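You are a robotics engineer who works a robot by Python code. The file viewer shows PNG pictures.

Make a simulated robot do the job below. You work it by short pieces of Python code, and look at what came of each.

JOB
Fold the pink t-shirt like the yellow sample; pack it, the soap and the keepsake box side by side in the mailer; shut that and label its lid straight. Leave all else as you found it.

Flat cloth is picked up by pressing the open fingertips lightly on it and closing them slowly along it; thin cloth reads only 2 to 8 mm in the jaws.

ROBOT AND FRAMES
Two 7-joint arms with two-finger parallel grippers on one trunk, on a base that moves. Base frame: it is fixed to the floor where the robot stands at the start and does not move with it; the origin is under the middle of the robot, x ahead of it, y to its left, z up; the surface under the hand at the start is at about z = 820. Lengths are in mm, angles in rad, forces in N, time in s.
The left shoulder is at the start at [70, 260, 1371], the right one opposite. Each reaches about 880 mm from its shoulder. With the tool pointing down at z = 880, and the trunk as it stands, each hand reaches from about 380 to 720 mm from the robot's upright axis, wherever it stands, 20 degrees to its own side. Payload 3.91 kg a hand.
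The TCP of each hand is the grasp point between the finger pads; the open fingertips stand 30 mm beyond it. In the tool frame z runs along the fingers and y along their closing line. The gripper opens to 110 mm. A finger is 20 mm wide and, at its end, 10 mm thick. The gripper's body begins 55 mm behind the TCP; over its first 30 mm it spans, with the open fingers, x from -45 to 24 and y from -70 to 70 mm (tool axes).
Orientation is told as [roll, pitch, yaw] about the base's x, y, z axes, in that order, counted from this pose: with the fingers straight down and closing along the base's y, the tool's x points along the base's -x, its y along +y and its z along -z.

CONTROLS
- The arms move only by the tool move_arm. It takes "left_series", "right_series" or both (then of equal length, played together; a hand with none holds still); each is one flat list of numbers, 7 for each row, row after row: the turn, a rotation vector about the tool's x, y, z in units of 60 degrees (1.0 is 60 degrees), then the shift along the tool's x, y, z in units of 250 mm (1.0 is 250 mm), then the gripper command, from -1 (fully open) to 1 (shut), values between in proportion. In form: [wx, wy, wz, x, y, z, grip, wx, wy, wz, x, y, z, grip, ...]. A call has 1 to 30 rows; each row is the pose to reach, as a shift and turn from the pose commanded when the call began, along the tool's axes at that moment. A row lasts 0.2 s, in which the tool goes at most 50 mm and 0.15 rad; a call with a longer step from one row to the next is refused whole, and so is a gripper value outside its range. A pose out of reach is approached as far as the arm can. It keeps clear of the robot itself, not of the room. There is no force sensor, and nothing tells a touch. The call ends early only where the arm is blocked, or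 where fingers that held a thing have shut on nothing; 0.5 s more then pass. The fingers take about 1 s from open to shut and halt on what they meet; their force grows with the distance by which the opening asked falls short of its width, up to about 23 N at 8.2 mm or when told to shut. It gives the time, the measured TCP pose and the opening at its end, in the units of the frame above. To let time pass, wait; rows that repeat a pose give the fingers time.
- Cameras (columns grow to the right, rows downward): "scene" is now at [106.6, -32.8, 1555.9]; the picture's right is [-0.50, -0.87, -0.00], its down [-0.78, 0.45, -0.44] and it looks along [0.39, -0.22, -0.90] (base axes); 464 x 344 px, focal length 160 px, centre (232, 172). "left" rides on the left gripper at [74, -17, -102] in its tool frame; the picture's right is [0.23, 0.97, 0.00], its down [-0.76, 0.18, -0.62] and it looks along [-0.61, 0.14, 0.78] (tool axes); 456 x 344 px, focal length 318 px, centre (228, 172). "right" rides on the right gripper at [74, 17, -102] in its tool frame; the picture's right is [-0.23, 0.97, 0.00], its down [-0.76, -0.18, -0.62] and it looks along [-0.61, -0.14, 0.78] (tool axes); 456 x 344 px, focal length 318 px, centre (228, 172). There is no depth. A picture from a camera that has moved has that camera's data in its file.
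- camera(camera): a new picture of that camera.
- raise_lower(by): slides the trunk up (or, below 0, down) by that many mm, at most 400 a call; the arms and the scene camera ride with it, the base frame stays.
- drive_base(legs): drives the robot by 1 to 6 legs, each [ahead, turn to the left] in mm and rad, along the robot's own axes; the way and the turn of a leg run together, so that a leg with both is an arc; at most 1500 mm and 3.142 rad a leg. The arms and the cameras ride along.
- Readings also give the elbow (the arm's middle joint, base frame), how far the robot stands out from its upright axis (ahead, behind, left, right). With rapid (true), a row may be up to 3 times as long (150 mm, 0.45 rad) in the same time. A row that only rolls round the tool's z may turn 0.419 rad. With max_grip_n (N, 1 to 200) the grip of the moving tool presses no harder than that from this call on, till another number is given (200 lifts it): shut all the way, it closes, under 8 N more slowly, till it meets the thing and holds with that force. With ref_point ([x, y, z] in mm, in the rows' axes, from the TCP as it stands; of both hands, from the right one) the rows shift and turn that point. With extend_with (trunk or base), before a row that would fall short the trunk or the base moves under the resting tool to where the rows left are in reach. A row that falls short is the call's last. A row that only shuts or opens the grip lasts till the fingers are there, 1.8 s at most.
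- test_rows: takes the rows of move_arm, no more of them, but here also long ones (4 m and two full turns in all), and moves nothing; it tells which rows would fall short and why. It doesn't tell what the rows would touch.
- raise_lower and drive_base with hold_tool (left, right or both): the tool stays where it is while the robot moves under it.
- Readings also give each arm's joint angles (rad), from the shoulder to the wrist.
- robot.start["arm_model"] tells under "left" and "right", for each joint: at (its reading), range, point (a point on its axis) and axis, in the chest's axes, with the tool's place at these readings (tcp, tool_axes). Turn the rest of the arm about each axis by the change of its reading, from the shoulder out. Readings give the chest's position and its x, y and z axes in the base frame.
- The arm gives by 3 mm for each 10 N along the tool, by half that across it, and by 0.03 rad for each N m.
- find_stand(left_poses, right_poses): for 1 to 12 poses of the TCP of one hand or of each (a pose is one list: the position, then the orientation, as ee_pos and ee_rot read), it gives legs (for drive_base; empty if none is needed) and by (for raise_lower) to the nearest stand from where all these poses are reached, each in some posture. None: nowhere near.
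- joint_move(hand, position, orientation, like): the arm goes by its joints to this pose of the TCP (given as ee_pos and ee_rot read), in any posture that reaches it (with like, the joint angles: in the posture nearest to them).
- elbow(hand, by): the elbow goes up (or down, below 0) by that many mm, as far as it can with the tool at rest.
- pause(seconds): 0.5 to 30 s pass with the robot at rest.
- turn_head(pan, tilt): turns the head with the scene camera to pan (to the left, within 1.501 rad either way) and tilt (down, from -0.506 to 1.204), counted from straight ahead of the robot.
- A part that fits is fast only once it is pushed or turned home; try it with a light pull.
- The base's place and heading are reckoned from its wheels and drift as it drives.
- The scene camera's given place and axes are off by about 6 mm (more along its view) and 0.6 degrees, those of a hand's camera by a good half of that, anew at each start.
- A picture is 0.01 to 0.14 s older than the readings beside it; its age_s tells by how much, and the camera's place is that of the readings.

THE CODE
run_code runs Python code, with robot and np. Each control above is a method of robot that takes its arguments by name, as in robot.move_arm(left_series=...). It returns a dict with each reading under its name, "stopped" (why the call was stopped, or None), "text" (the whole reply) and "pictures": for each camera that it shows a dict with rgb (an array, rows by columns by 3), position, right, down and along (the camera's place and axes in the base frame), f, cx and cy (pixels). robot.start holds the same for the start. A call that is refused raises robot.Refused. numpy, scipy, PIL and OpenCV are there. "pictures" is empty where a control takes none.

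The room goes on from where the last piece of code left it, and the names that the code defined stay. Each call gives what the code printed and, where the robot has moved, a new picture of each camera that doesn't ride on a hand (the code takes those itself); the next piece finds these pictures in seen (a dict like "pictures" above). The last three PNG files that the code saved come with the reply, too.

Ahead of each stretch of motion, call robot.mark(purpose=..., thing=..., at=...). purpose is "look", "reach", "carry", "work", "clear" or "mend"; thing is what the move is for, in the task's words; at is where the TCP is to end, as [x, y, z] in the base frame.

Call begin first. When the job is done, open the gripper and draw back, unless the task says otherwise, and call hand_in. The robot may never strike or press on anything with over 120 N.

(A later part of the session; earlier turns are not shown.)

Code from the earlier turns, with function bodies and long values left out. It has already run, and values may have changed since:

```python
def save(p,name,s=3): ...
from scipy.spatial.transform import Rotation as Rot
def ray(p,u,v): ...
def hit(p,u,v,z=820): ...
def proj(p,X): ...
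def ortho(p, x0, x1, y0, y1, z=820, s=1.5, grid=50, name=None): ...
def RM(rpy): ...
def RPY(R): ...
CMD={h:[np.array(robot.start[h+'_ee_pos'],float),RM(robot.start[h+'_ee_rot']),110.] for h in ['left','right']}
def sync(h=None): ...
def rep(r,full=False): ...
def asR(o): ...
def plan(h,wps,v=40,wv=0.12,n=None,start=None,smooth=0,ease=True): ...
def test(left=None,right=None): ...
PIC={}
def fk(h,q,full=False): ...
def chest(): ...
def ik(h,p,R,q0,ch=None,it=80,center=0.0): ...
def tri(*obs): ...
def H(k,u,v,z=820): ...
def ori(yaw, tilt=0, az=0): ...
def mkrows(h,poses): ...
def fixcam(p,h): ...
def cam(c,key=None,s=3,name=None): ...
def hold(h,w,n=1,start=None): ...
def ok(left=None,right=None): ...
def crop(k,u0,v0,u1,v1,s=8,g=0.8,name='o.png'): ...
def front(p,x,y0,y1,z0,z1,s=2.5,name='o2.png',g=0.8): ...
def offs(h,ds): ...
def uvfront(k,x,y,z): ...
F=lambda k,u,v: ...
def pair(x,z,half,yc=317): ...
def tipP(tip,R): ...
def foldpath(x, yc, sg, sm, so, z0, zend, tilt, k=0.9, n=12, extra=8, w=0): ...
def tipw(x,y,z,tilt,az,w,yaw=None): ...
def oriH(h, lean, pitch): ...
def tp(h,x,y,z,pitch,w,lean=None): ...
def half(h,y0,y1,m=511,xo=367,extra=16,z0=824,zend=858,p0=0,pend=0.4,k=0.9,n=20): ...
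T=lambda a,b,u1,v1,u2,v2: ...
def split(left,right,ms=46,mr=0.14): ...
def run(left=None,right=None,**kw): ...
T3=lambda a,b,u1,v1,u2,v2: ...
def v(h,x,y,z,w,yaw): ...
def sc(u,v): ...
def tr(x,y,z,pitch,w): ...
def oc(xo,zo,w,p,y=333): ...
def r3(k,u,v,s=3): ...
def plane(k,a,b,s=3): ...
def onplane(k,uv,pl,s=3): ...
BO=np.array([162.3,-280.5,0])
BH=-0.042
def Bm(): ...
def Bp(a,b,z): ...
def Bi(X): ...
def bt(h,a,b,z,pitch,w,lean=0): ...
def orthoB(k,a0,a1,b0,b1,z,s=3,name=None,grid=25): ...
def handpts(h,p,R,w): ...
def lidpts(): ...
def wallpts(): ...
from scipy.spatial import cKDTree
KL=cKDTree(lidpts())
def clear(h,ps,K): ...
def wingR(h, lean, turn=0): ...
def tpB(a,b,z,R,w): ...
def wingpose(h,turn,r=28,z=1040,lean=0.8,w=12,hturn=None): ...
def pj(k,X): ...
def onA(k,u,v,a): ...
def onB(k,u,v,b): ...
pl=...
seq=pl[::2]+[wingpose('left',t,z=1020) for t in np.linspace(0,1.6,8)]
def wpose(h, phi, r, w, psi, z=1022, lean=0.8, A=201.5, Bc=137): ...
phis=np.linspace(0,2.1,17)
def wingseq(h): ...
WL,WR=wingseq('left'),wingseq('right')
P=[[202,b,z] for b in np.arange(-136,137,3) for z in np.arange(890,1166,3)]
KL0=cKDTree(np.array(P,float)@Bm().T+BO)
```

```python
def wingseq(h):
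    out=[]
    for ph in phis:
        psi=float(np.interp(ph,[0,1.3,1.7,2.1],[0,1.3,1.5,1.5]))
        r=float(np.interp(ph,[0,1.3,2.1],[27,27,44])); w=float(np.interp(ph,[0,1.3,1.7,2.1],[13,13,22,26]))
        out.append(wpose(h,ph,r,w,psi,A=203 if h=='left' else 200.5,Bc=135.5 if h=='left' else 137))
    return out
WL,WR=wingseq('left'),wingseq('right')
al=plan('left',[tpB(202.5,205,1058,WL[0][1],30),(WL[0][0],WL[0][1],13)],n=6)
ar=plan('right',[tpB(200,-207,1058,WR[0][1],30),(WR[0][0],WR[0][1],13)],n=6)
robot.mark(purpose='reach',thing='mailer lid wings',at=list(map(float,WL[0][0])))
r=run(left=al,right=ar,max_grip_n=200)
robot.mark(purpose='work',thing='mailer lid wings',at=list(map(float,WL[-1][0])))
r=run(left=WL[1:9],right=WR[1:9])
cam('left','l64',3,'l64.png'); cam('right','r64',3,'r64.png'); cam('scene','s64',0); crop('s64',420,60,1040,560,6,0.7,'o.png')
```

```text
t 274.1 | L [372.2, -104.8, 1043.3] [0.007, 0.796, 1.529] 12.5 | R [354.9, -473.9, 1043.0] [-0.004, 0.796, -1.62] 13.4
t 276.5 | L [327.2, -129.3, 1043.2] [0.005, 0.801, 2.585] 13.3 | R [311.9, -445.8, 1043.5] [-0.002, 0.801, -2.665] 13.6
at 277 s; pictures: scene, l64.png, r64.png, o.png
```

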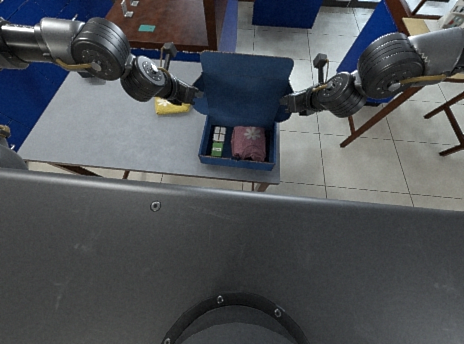

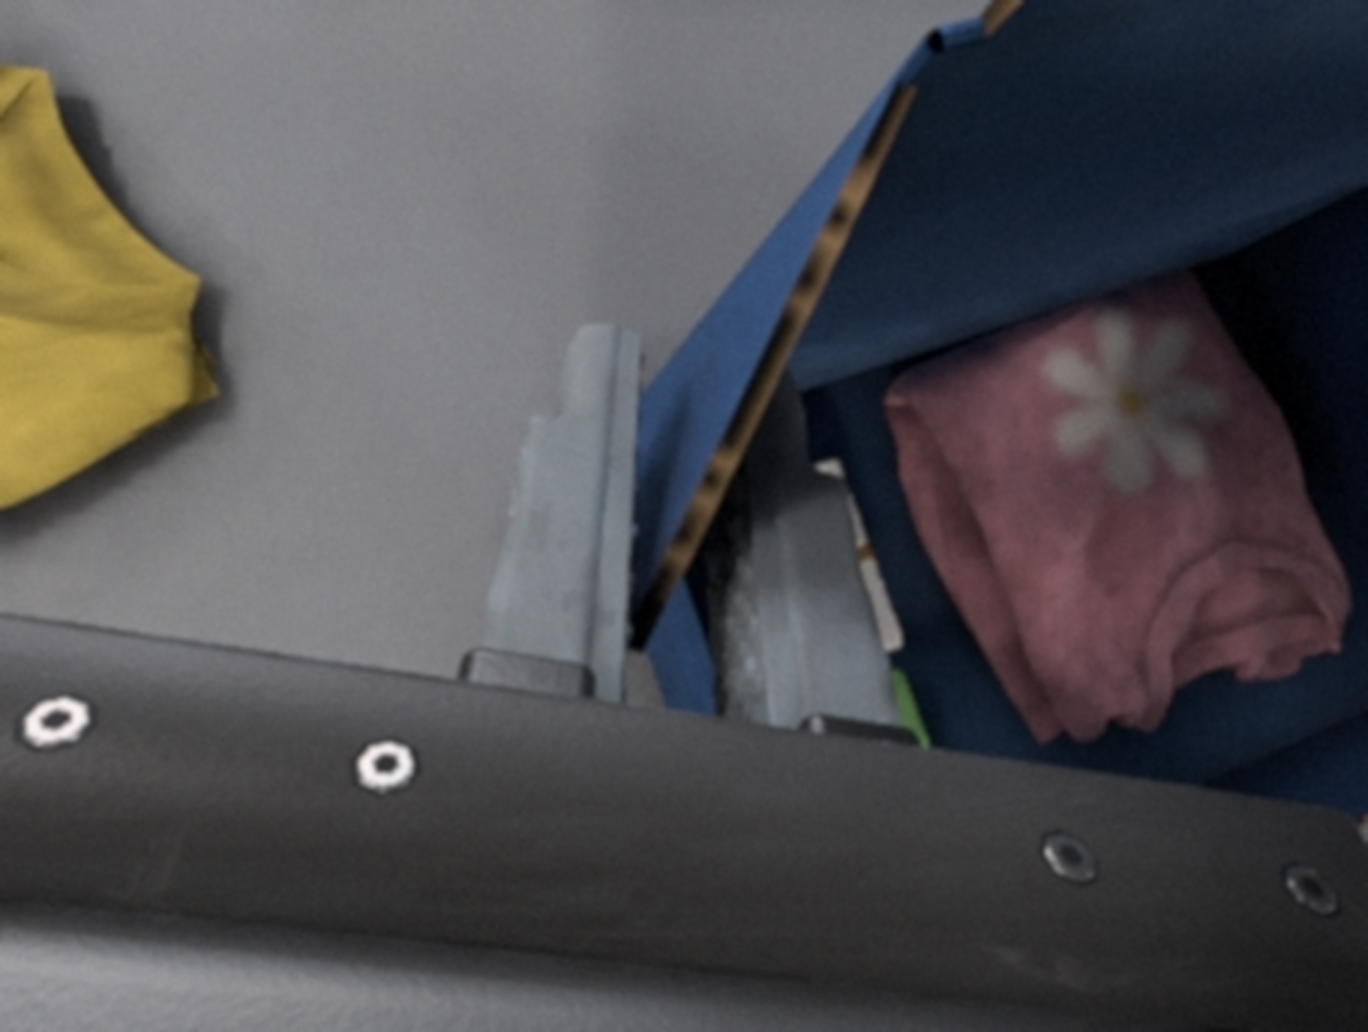

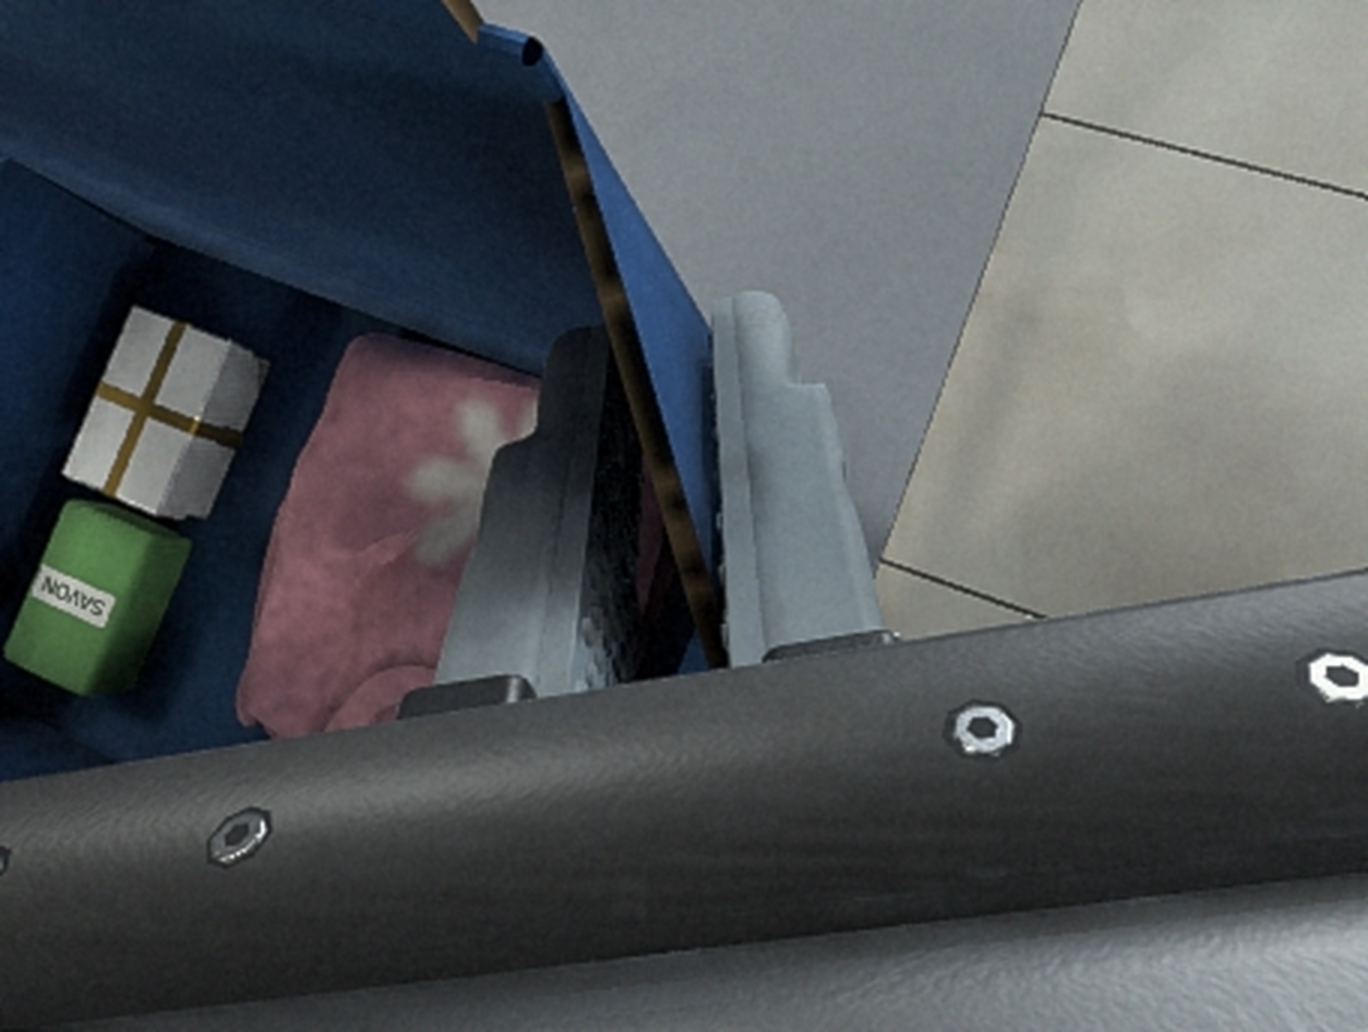

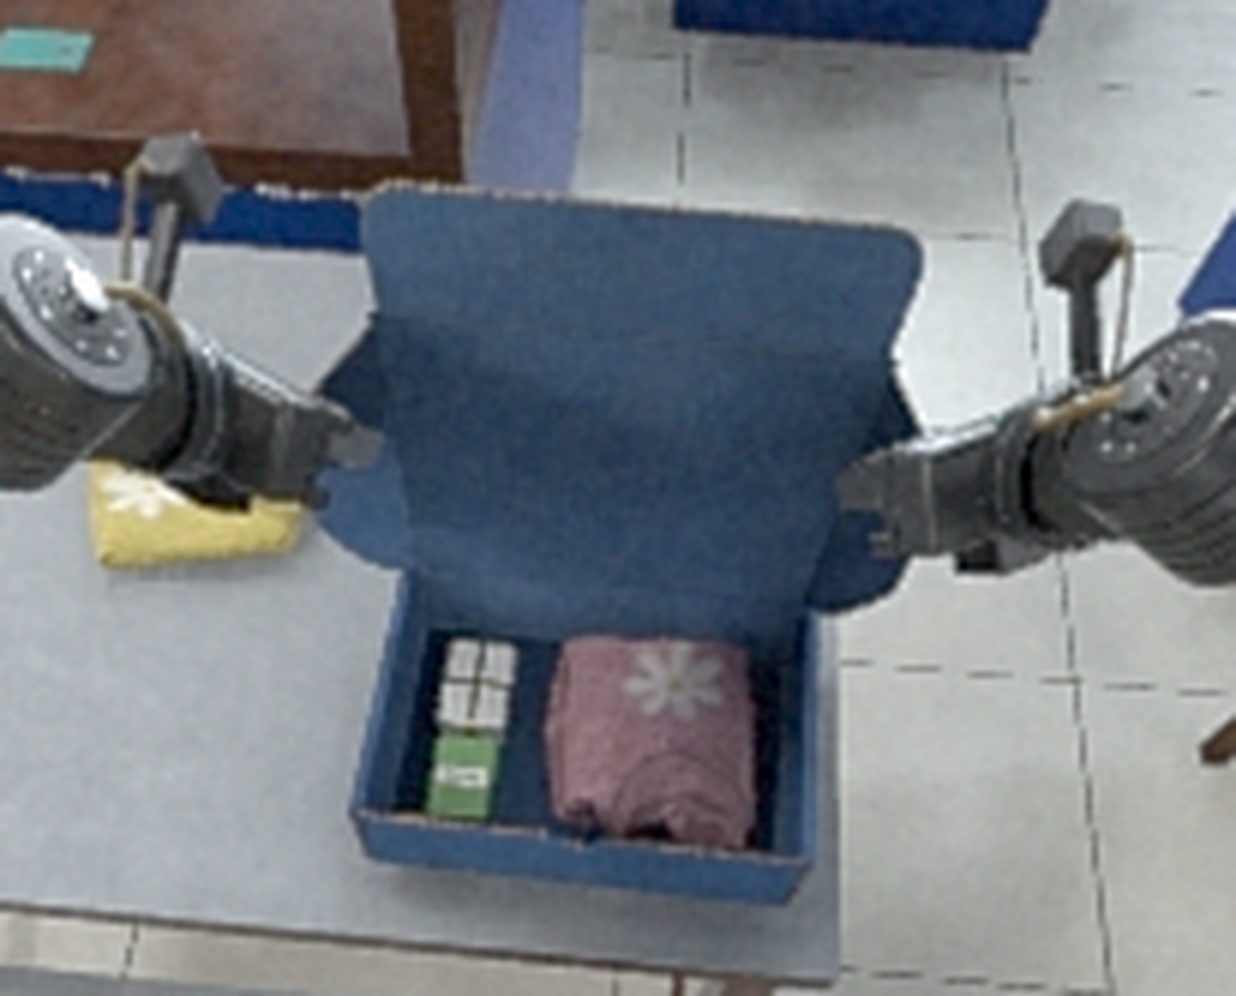

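```python
r=run(left=WL[9:],right=WR[9:])
cam('left','l65',3,'l65.png'); cam('right','r65',3,'r65.png'); cam('scene','s65',0); crop('s65',420,60,1040,560,6,0.7,'o.png')
```

```text
t 278.9 | L [307.1, -182.6, 1044.0] [0.0, 0.798, 3.033] 25.8 | R [296.6, -391.3, 1043.5] [-0.002, 0.801, -3.115] 26.0
at 279 s; pictures: scene, l65.png, r65.png, o.png
```

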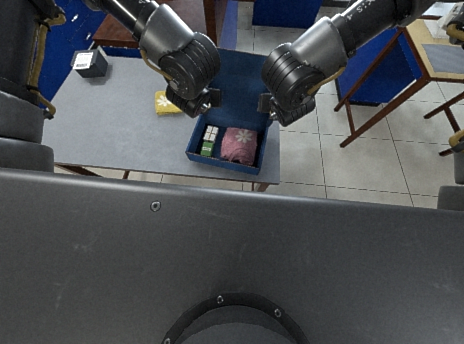

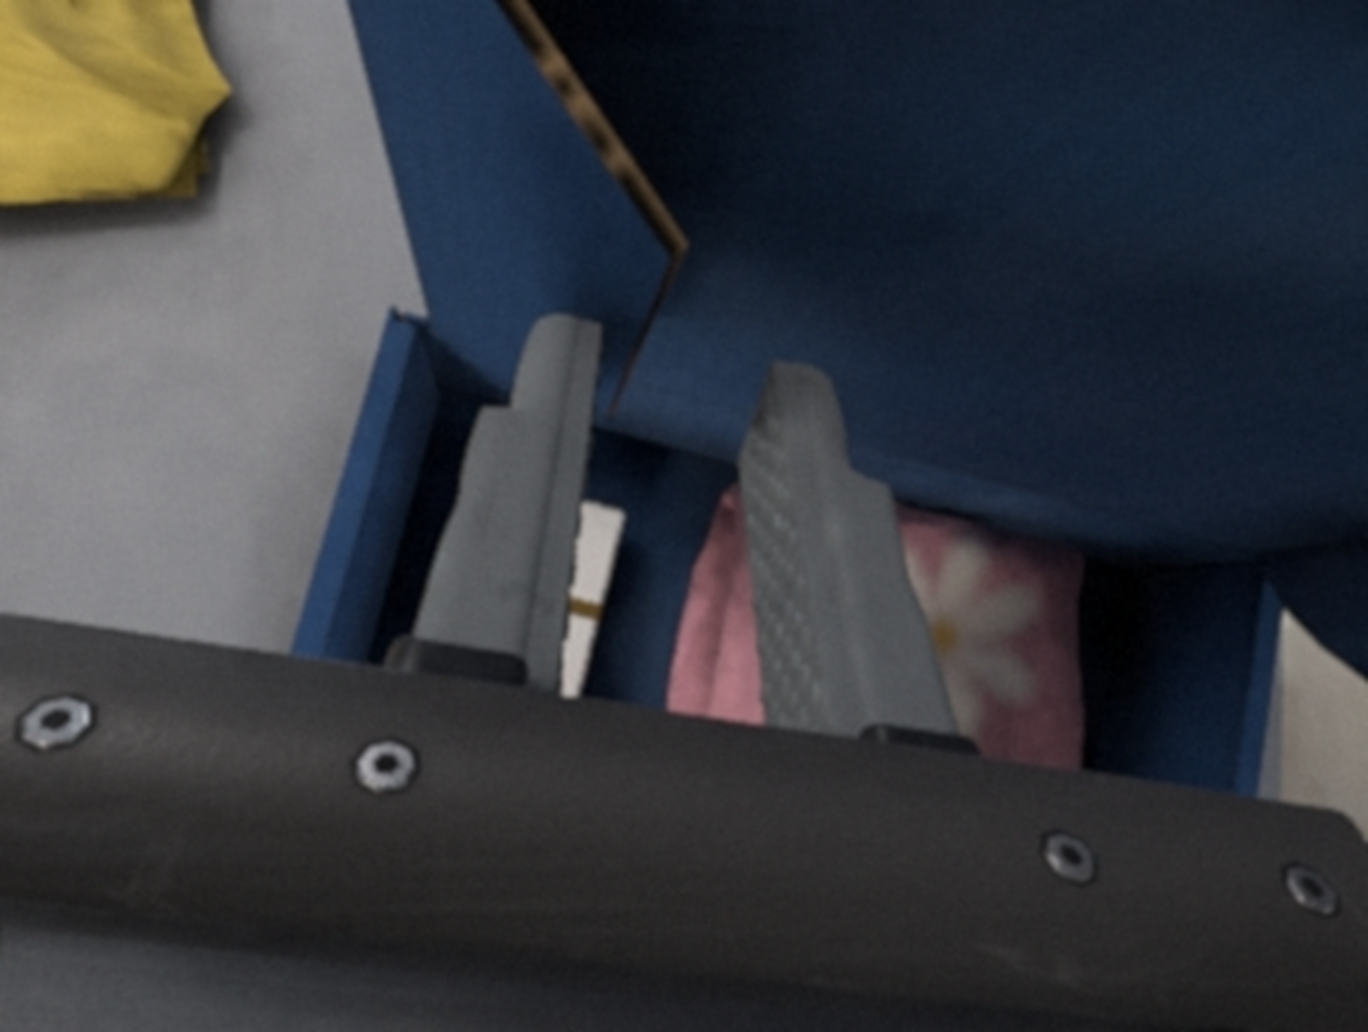

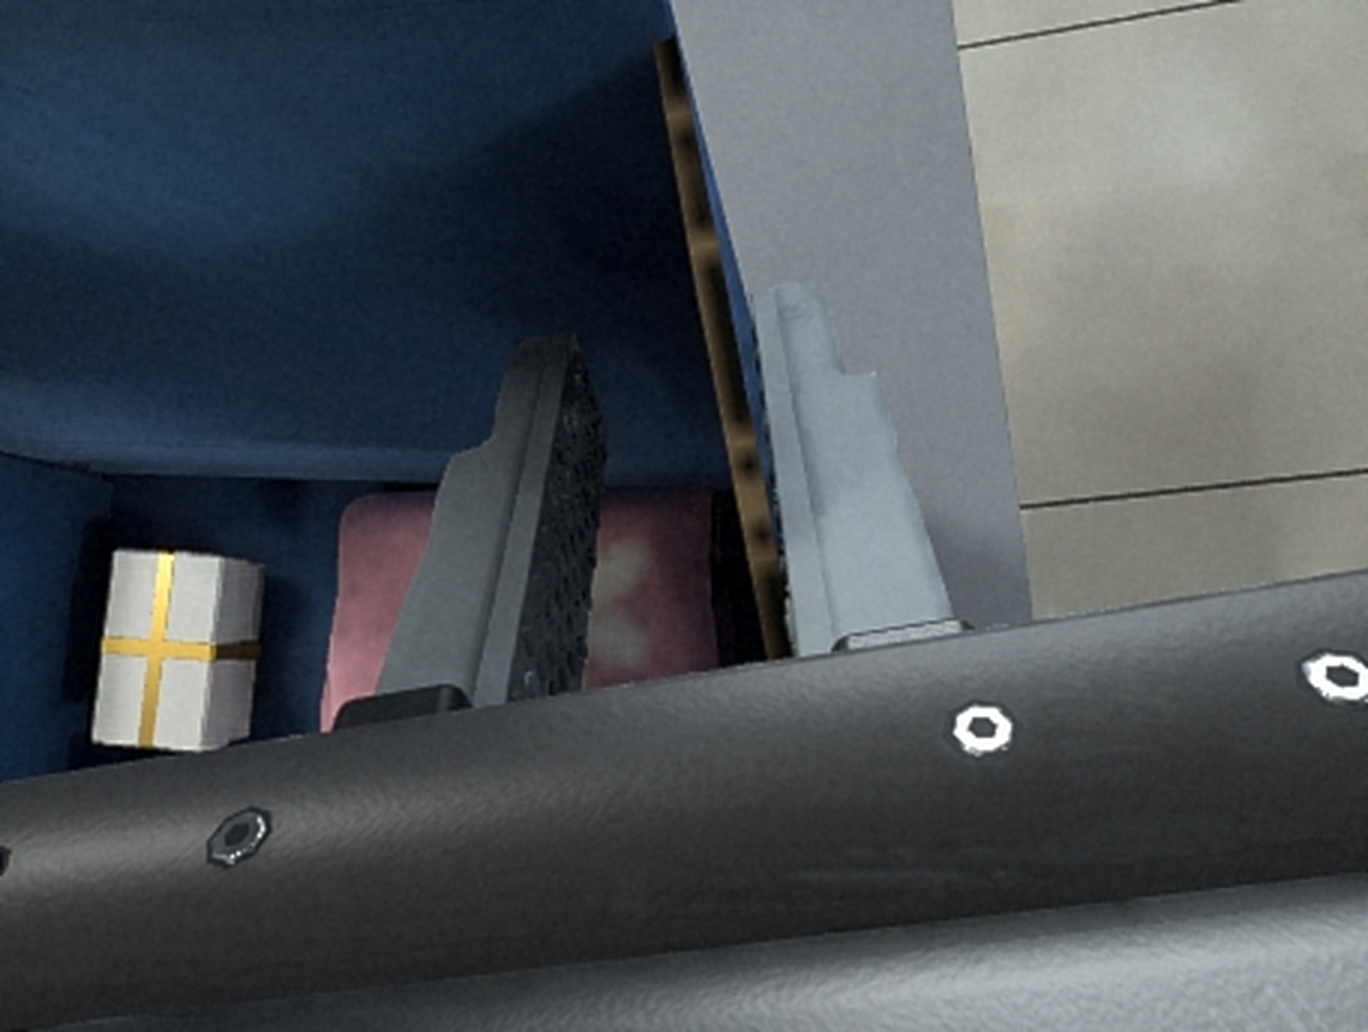

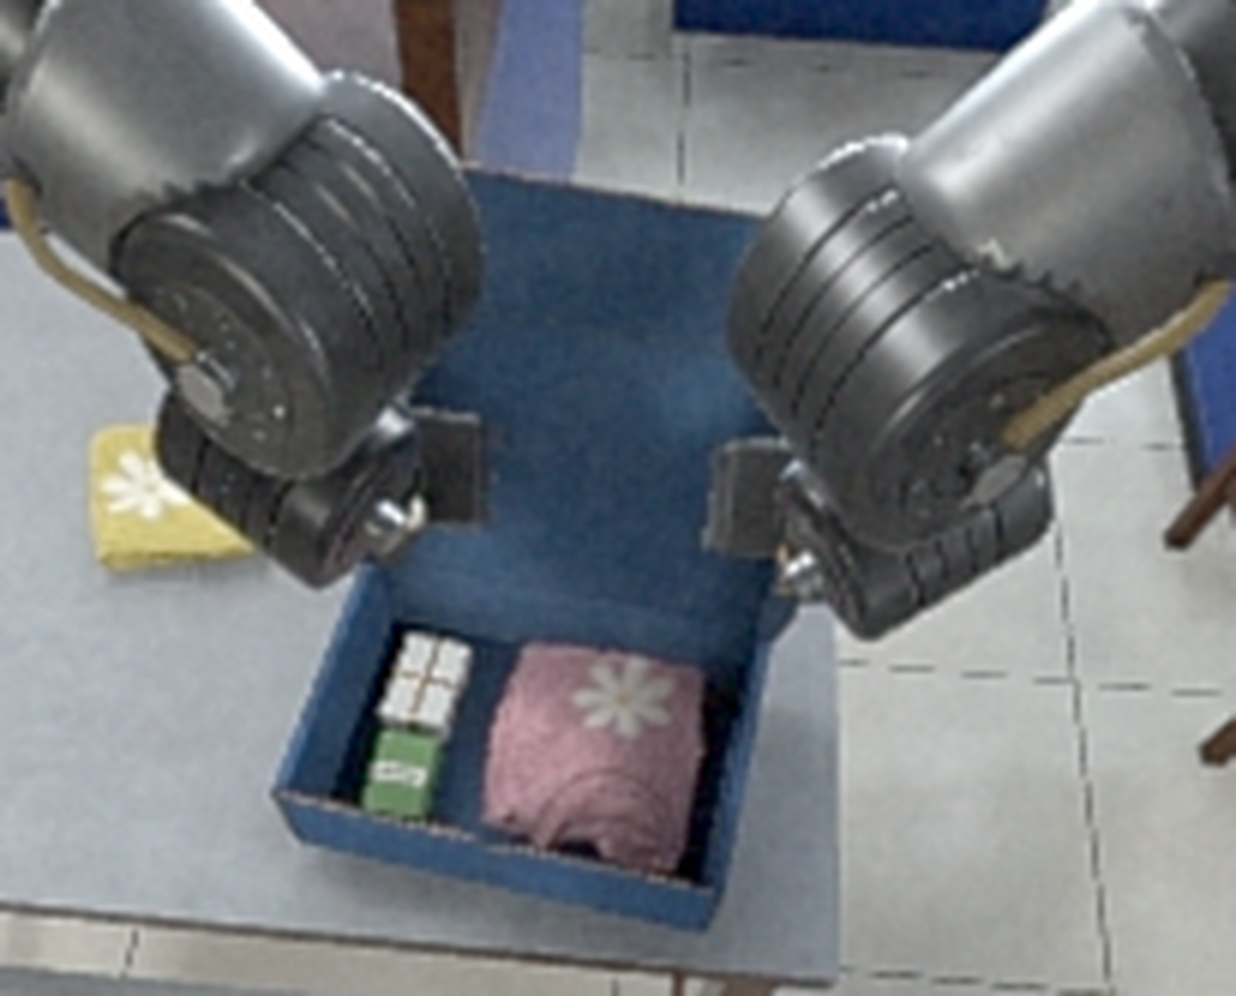

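```python
def sc(k,x,y,z,u0=420,v0=60,s=6): return H(k,u0+x*3/s,v0+y*3/s,z)
for k,pts in (('s64',[(352,812,890),(810,862,890),(367,857,821),(790,903,821)]),('s65',[(275,793,890),(720,888,890),(297,842,821),(708,930,821)])):
    print(k,[tuple(map(float,Bi(sc(k,*p)))) for p in pts])
print('L back-left top',Bi(H('l65',393,310,890)),Bi(H('l65',425,322,890)),'left wall',Bi(H('l65',293,650,890)))
print('L right wall inner top',Bi(H('l65',1268,580,890)),Bi(H('l65',1237,790,890)))
print('left wing tip',Bi(H('l65',686,245,1065)),'top edge',Bi(H('l65',510,0,1085)),'bend',Bi(H('l65',612,415,978)))
print('right wing root',Bi(H('r65',668,42,1090)),'edge',Bi(H('r65',778,655,1067)))
print('R back floor',Bi(H('r65',110,478,824)),Bi(H('r65',720,487,824)))
```

```text
s64 [(5.5, 150.0, 890.0), (-0.6, -150.5, 890.0), (4.4, 152.4, 821.0), (-1.1, -153.5, 821.0)]
s65 [(14.7, 203.7, 890.0), (-24.3, -93.6, 890.0), (11.5, 205.7, 821.0), (-27.2, -96.4, 821.0)]
L back-left top [211.  171.9 890. ] [208.8 162.5 890. ] left wall [110.9 185.8 890. ]
L right wall inner top [ 161.6 -116.4  890. ] [  93.  -106.5  890. ]
left wing tip [ 169.3  110.  1065. ] top edge [ 182.   131.6 1085. ] bend [168.1 110.9 978. ]
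right wing root [ 167.6 -115.6 1090. ] edge [ 115.5 -118.1 1067. ]
R back floor [203.8 161.9 824. ] [171.9 -85.9 824. ]
at 279 s; pictures: none, as the robot has not moved
```

```python
BO0,BH0=BO.copy(),BH
BO=Bp(-9,54,0); BH=BH0-0.135
print(BO,BH,Bi(tp('left')) if 0 else '', Bi(CMD['left'][0]+30*CMD['left'][1][:,2]),Bi(CMD['right'][0]+30*CMD['right'][1][:,2]))
Rw=ori(np.pi+BH,0.6,BH)
pl=plan('left',[tpB(125,105,1005,ori(np.pi+BH+0.03,0.76,BH+0.03),30),tpB(70,142.5,915,Rw,36)],v=36,smooth=0.8)
print([int(cKDTree(handpts('left',*a)).query(handpts('right',*CMD['right']))[0].min()) for a in pl])
if ok(left=pl+[tpB(80,142.5,866,Rw,36)]):
    robot.mark(purpose='mend',thing='mailer',at=list(map(float,tpB(80,142.5,866,Rw,36)[0])))
    r=run(left=pl)
    cam('left','l66',3,'l66.png'); cam('right','r66',3,'r66.png'); cam('scene','s66',0); crop('s66',420,60,1040,560,6,0.7,'o.png')
```

```text
[ 155.5752701  -226.16973212    0.        ] -0.17700000000000002  [ 164.2   70.6 1022. ] [ 189.3 -133.1 1022. ]
[84, 108, 126, 140, 158, 168]
every row is in reach
t 280.6 | L [232.0, -94.7, 940.0] [0.0, 0.602, 2.964] 35.9 | R [296.8, -391.5, 1043.0] [-0.002, 0.799, -3.114] 25.7
at 281 s; pictures: scene, l66.png, r66.png, o.png
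```

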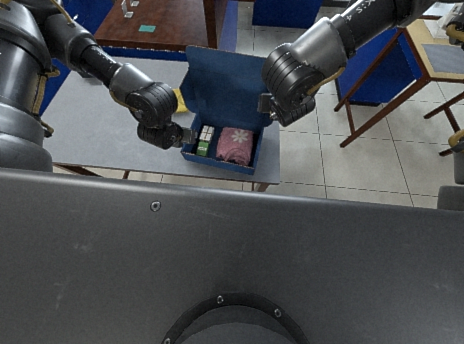

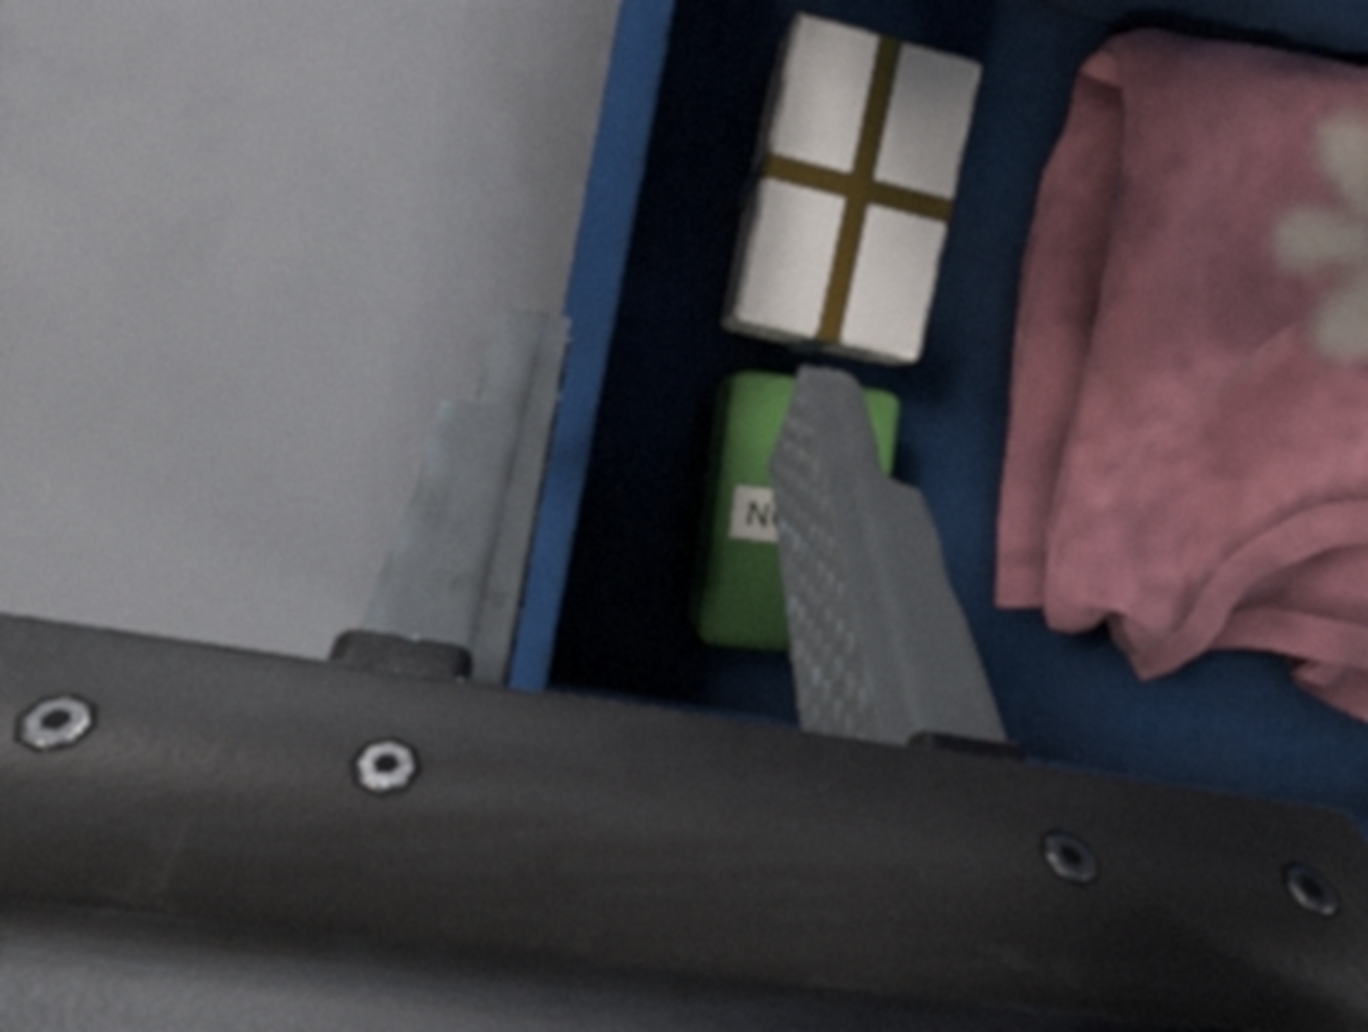

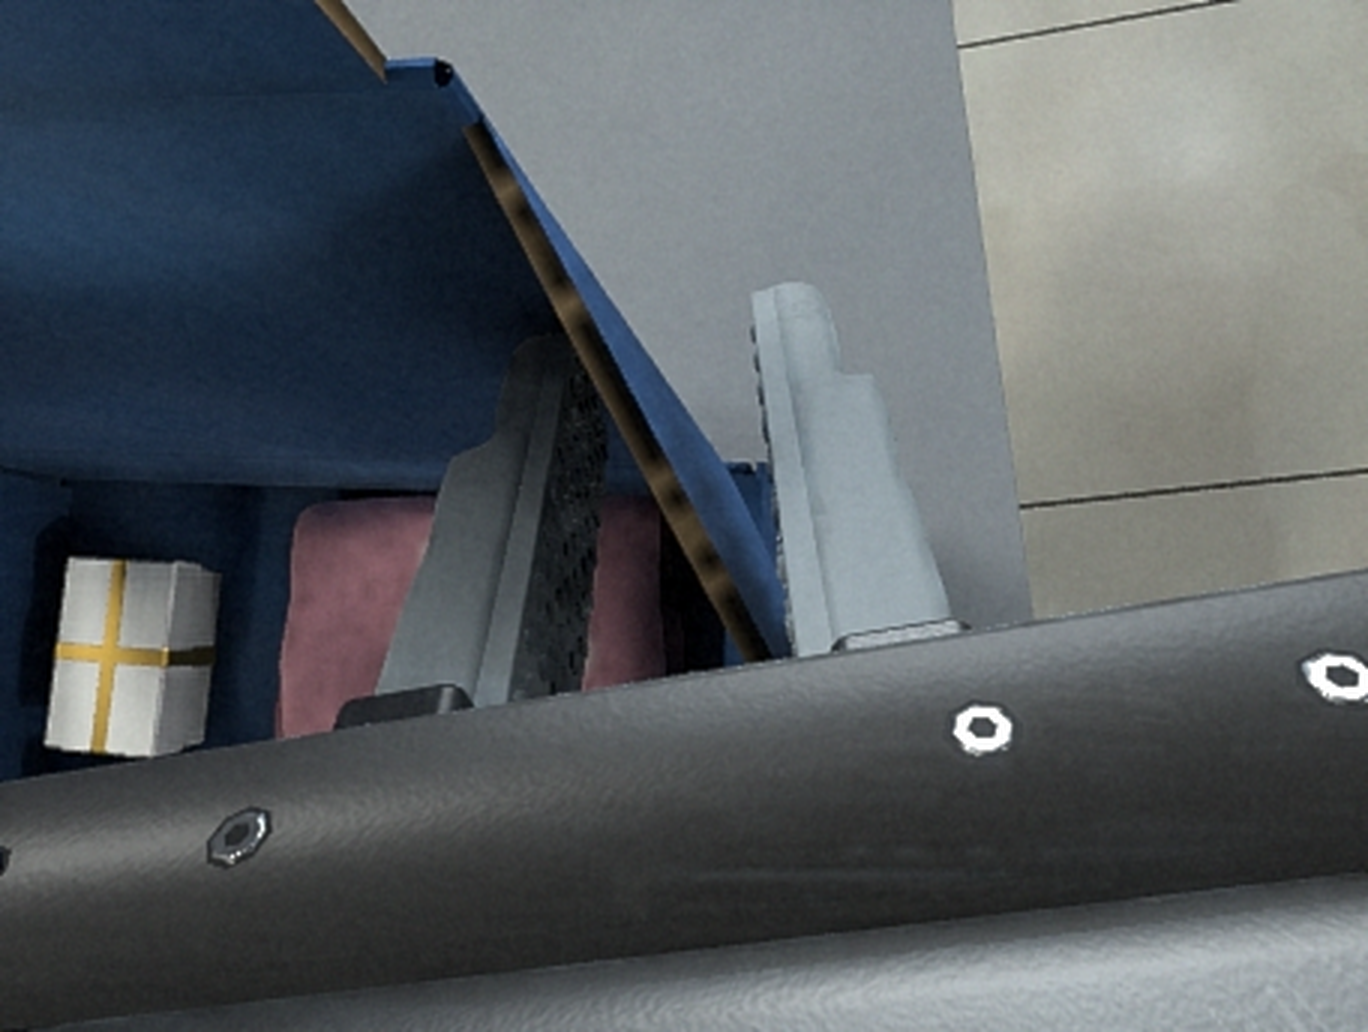

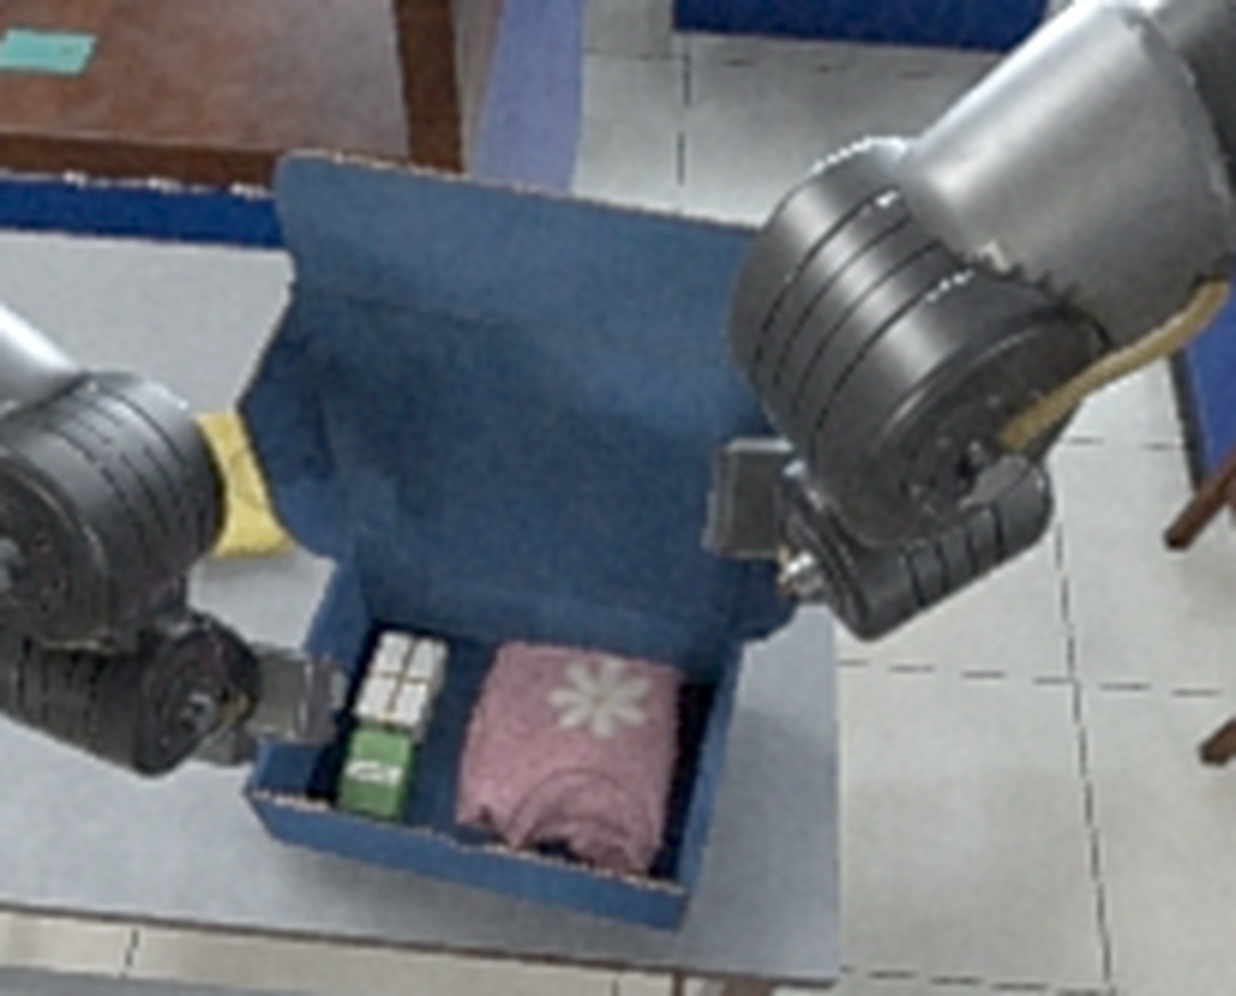

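```python
print([tuple(map(float,Bi(sc('s66',*p)))) for p in [(246,792,890),(688,888,890),(273,840,821),(680,927,821)]])
print('L wall outer',Bi(H('l66',620,0,890)),Bi(H('l66',510,685,890)),'inner',Bi(H('l66',674,0,890)),Bi(H('l66',548,688,890)))
print('left wing root',Bi(sc('s66',296,285,1095)),'tip',Bi(sc('s66',238,408,1068)),'bend',Bi(sc('s66',285,530,982)))
print('s64 wing root',Bi(sc('s64',372,315,1095)))
print('right root',Bi(H('r66',445,72,1093)),Bi(H('r66',470,125,1088)),'edge',Bi(H('r66',755,660,1067)))
print('R back floor',Bi(H('r66',65,483,824)),Bi(H('r66',660,497,824)),'corner',Bi(H('r66',762,464,890)))
```

```text
[(-0.1, 170.5, 890.0), (0.2, -128.6, 890.0), (-2.4, 170.7, 821.0), (0.2, -132.0, 821.0)]
L wall outer [137.9 164.7 890. ] [ 12. 162. 890.] inner [140.3 155.2 890. ] [ 12.5 155.  890. ]
left wing root [ 208.5  153.3 1095. ] tip [ 143.6  171.3 1068. ] bend [140.4 166.9 982. ]
s64 wing root [ 194.2  105.7 1095. ]
right root [ 194.2 -126.3 1093. ] [ 192.2 -126.7 1088. ] edge [ 146.1 -151.7 1067. ]
R back floor [193.6 155.1 824. ] [193.9 -92.6 824. ] corner [ 195.7 -135.5  890. ]
at 281 s; pictures: none, as the robot has not moved
```

```python
BO=Bp(-2,16.5,0); BH=BH+0.008
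Rw=ori(np.pi+BH,0.6,BH)
pl=plan('left',[tpB(78,142.5,897,Rw,34),tpB(90,142.5,864,Rw,30)],n=3,ease=False)
robot.mark(purpose='mend',thing='mailer',at=list(map(float,pl[-1][0])))
r=run(left=pl)
r=run(left=hold('left',0),max_grip_n=14)
cam('left','l67',3,'l67.png'); cam('right','r67',3,'r67.png');
```

```text
t 281.8 | L [252.0, -80.5, 888.8] [-0.004, 0.6, 2.967] 29.9 | R [296.9, -391.1, 1043.1] [0.0, 0.799, -3.112] 25.8
t 283.1 | L [251.7, -80.3, 889.6] [-0.004, 0.6, 2.965] 9.4 | R [296.8, -391.1, 1043.0] [0.0, 0.799, -3.114] 25.7
at 283 s; pictures: scene, l67.png, r67.png
```

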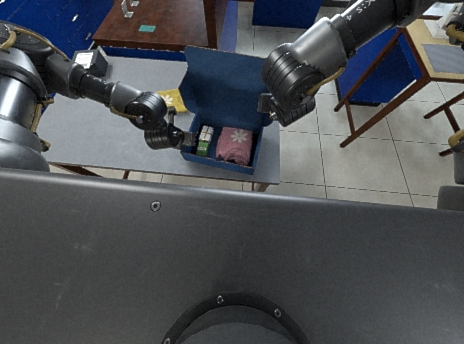

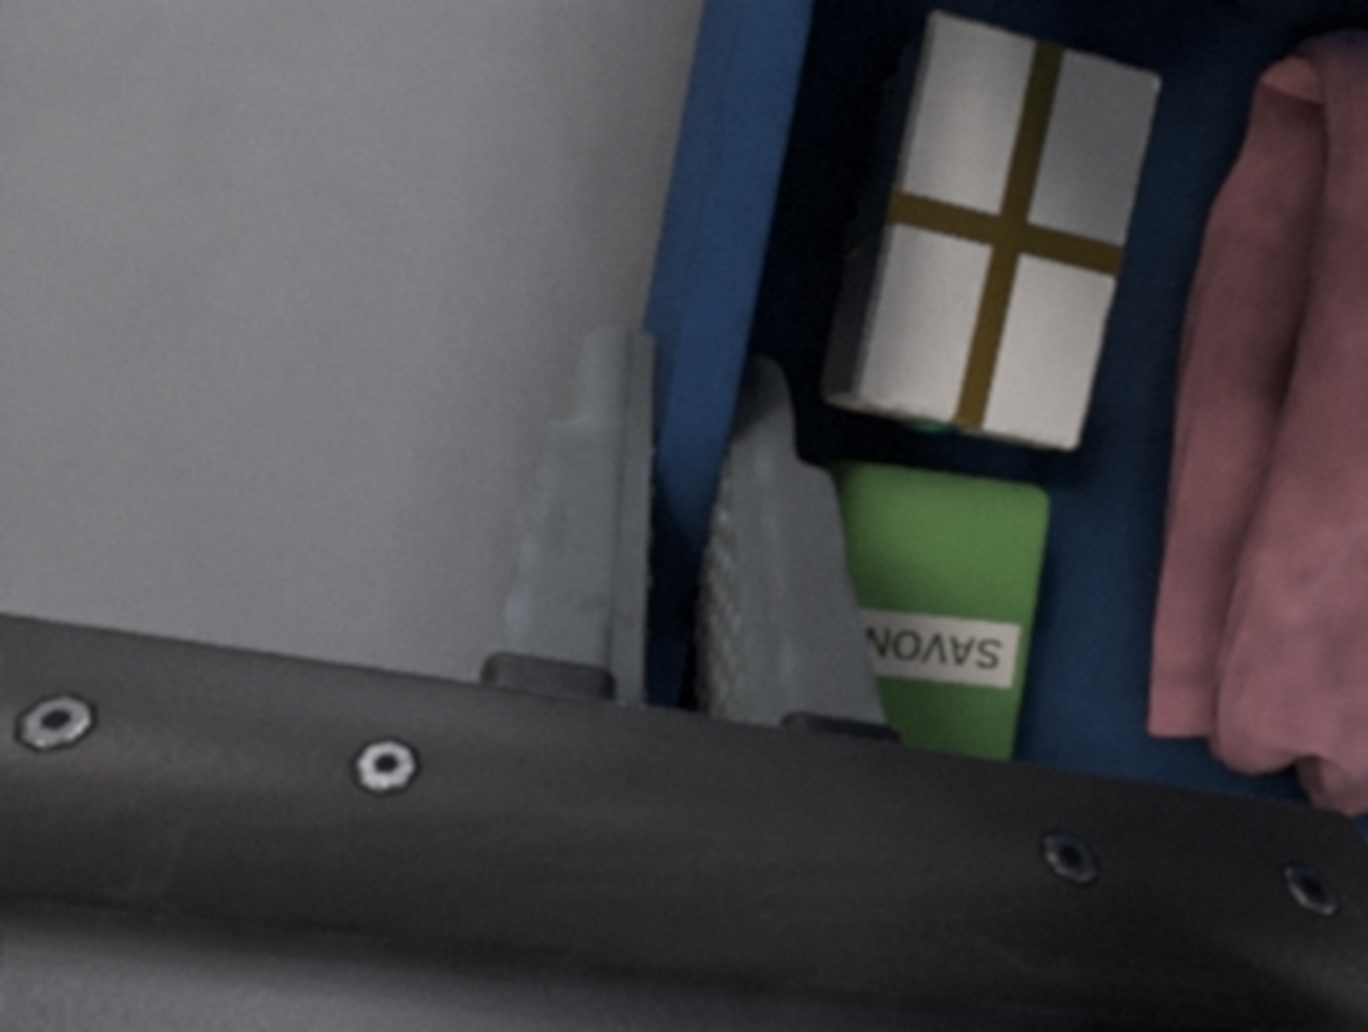

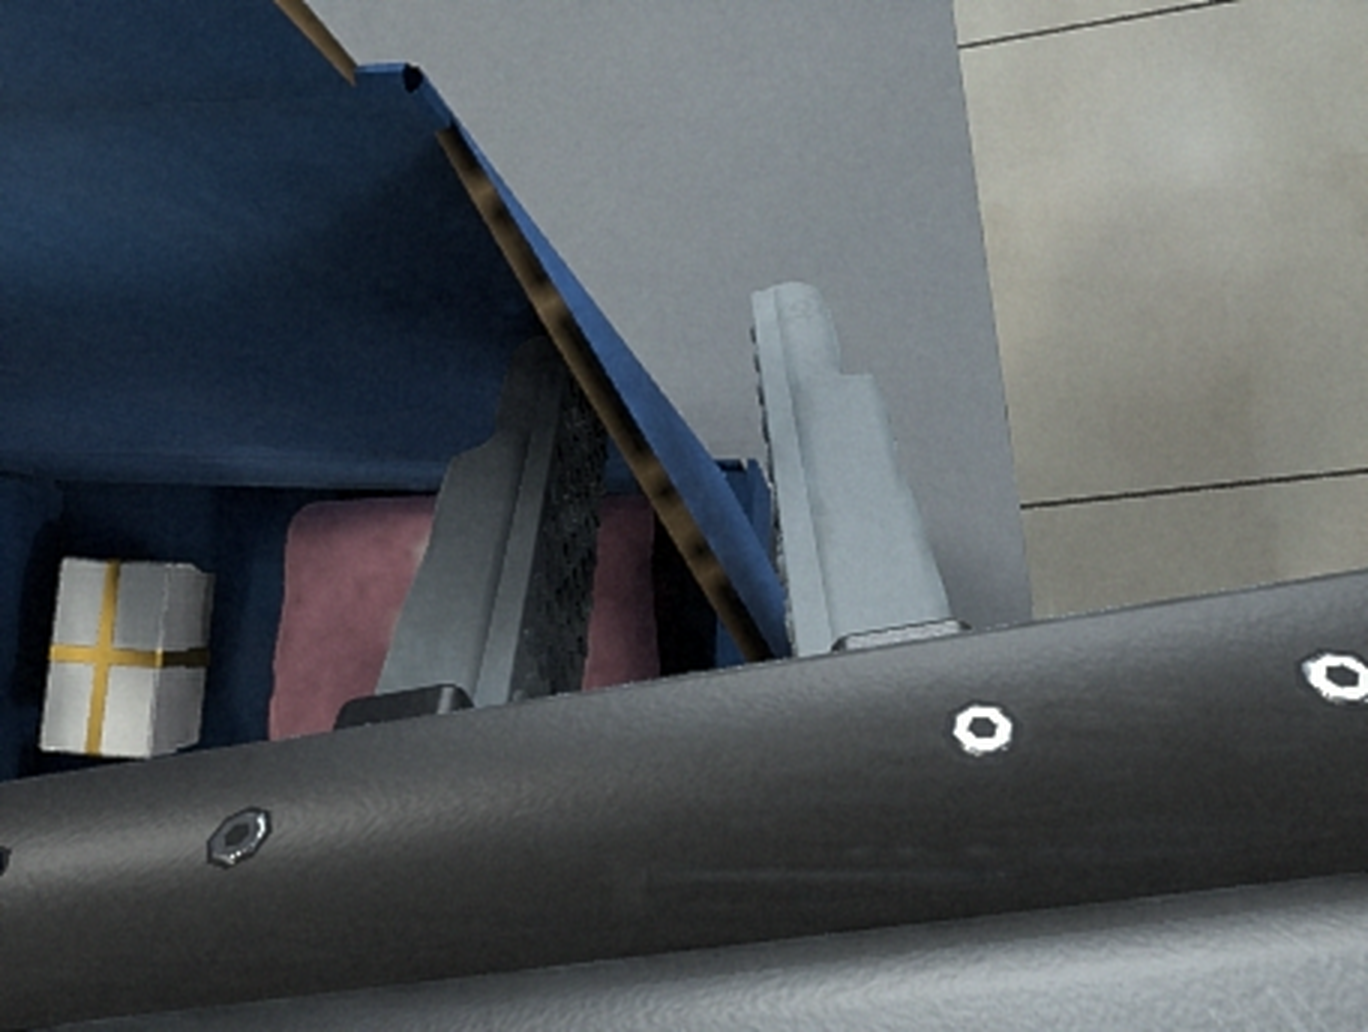

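```python
BOa,BHa=BO.copy(),BH
BOb=BO0+Rot.from_rotvec([0,0,BH0]).as_matrix()@np.array([2,8,0.]); BHb=BH0
loc_p=Bm().T@(CMD['left'][0]-BO); loc_R=Bm().T@CMD['left'][1]
pl=[]
for u in [0.1,0.3,0.5,0.7,0.9,1.0]:
    BO=BOa+(BOb-BOa)*u; BH=BHa+(BHb-BHa)*u
    pl.append((BO+Bm()@loc_p+[0,0,0.5],Bm()@loc_R,0))
BO,BH=BOb.copy(),BHb
def wpush(h,phi,r=47,w=26,psi=1.55,z=1022,A=200,Bc=135):
    # fingertip's leading inner corner sits on the wing at radius r
    s=1 if h=='left' else -1
    u=np.array([-np.sin(phi),s*np.cos(phi)]); nout=np.array([np.cos(phi),s*np.sin(phi)])
    nh=np.array([np.cos(psi),s*np.sin(psi)]); uh=np.array([-np.sin(psi),s*np.cos(psi)])
    q=np.array([A,s*Bc])+r*u+1.5*nout-w/2*nh+6*uh
    return tpB(q[0],q[1],z,wingR(h,0.8,psi),w)
pr=[tuple(CMD['right'])]*5+[wpush('right',ph,r=rr,psi=ps) for ph,rr,ps in [(2.05,40,1.52),(2.2,42,1.56),(2.35,43,1.6),(2.5,44,1.62),(2.62,44,1.64),(2.7,44,1.65)]]
print([tuple(map(float,Bi(q[0]+30*q[1][:,2]))) for q in pr[4:]])
print([int(cKDTree(handpts('left',*pl[min(i,5)])).query(handpts('right',*pr[i]))[0].min()) for i in range(len(pr))])
if ok(left=pl,right=pr):
    robot.mark(purpose='work',thing='mailer lid right wing',at=list(map(float,pr[-1][0])))
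    r=run(left=pl,right=pr)
    cam('left','l68',3,'l68.png'); cam('right','r68',3,'r68.png'); cam('scene','s68',0); crop('s68',420,60,1040,560,6,0.7,'o.png')
```

```text
[(158.7, -111.4, 1022.0), (157.2, -105.2, 1022.0), (159.0, -98.6, 1022.0), (162.7, -92.7, 1022.0), (167.1, -87.4, 1022.0), (171.7, -84.2, 1022.0), (174.9, -82.4, 1022.0)]
[188, 178, 168, 158, 148, 136, 128, 122, 119, 117, 117]
every row is in reach
t 285.8 | L [243.5, -131.0, 889.6] [-0.009, 0.597, 3.103] 11.6 | R [314.3, -360.7, 1043.3] [0.01, 0.803, 3.023] 26.7
at 286 s; pictures: scene, l68.png, r68.png, o.png
```

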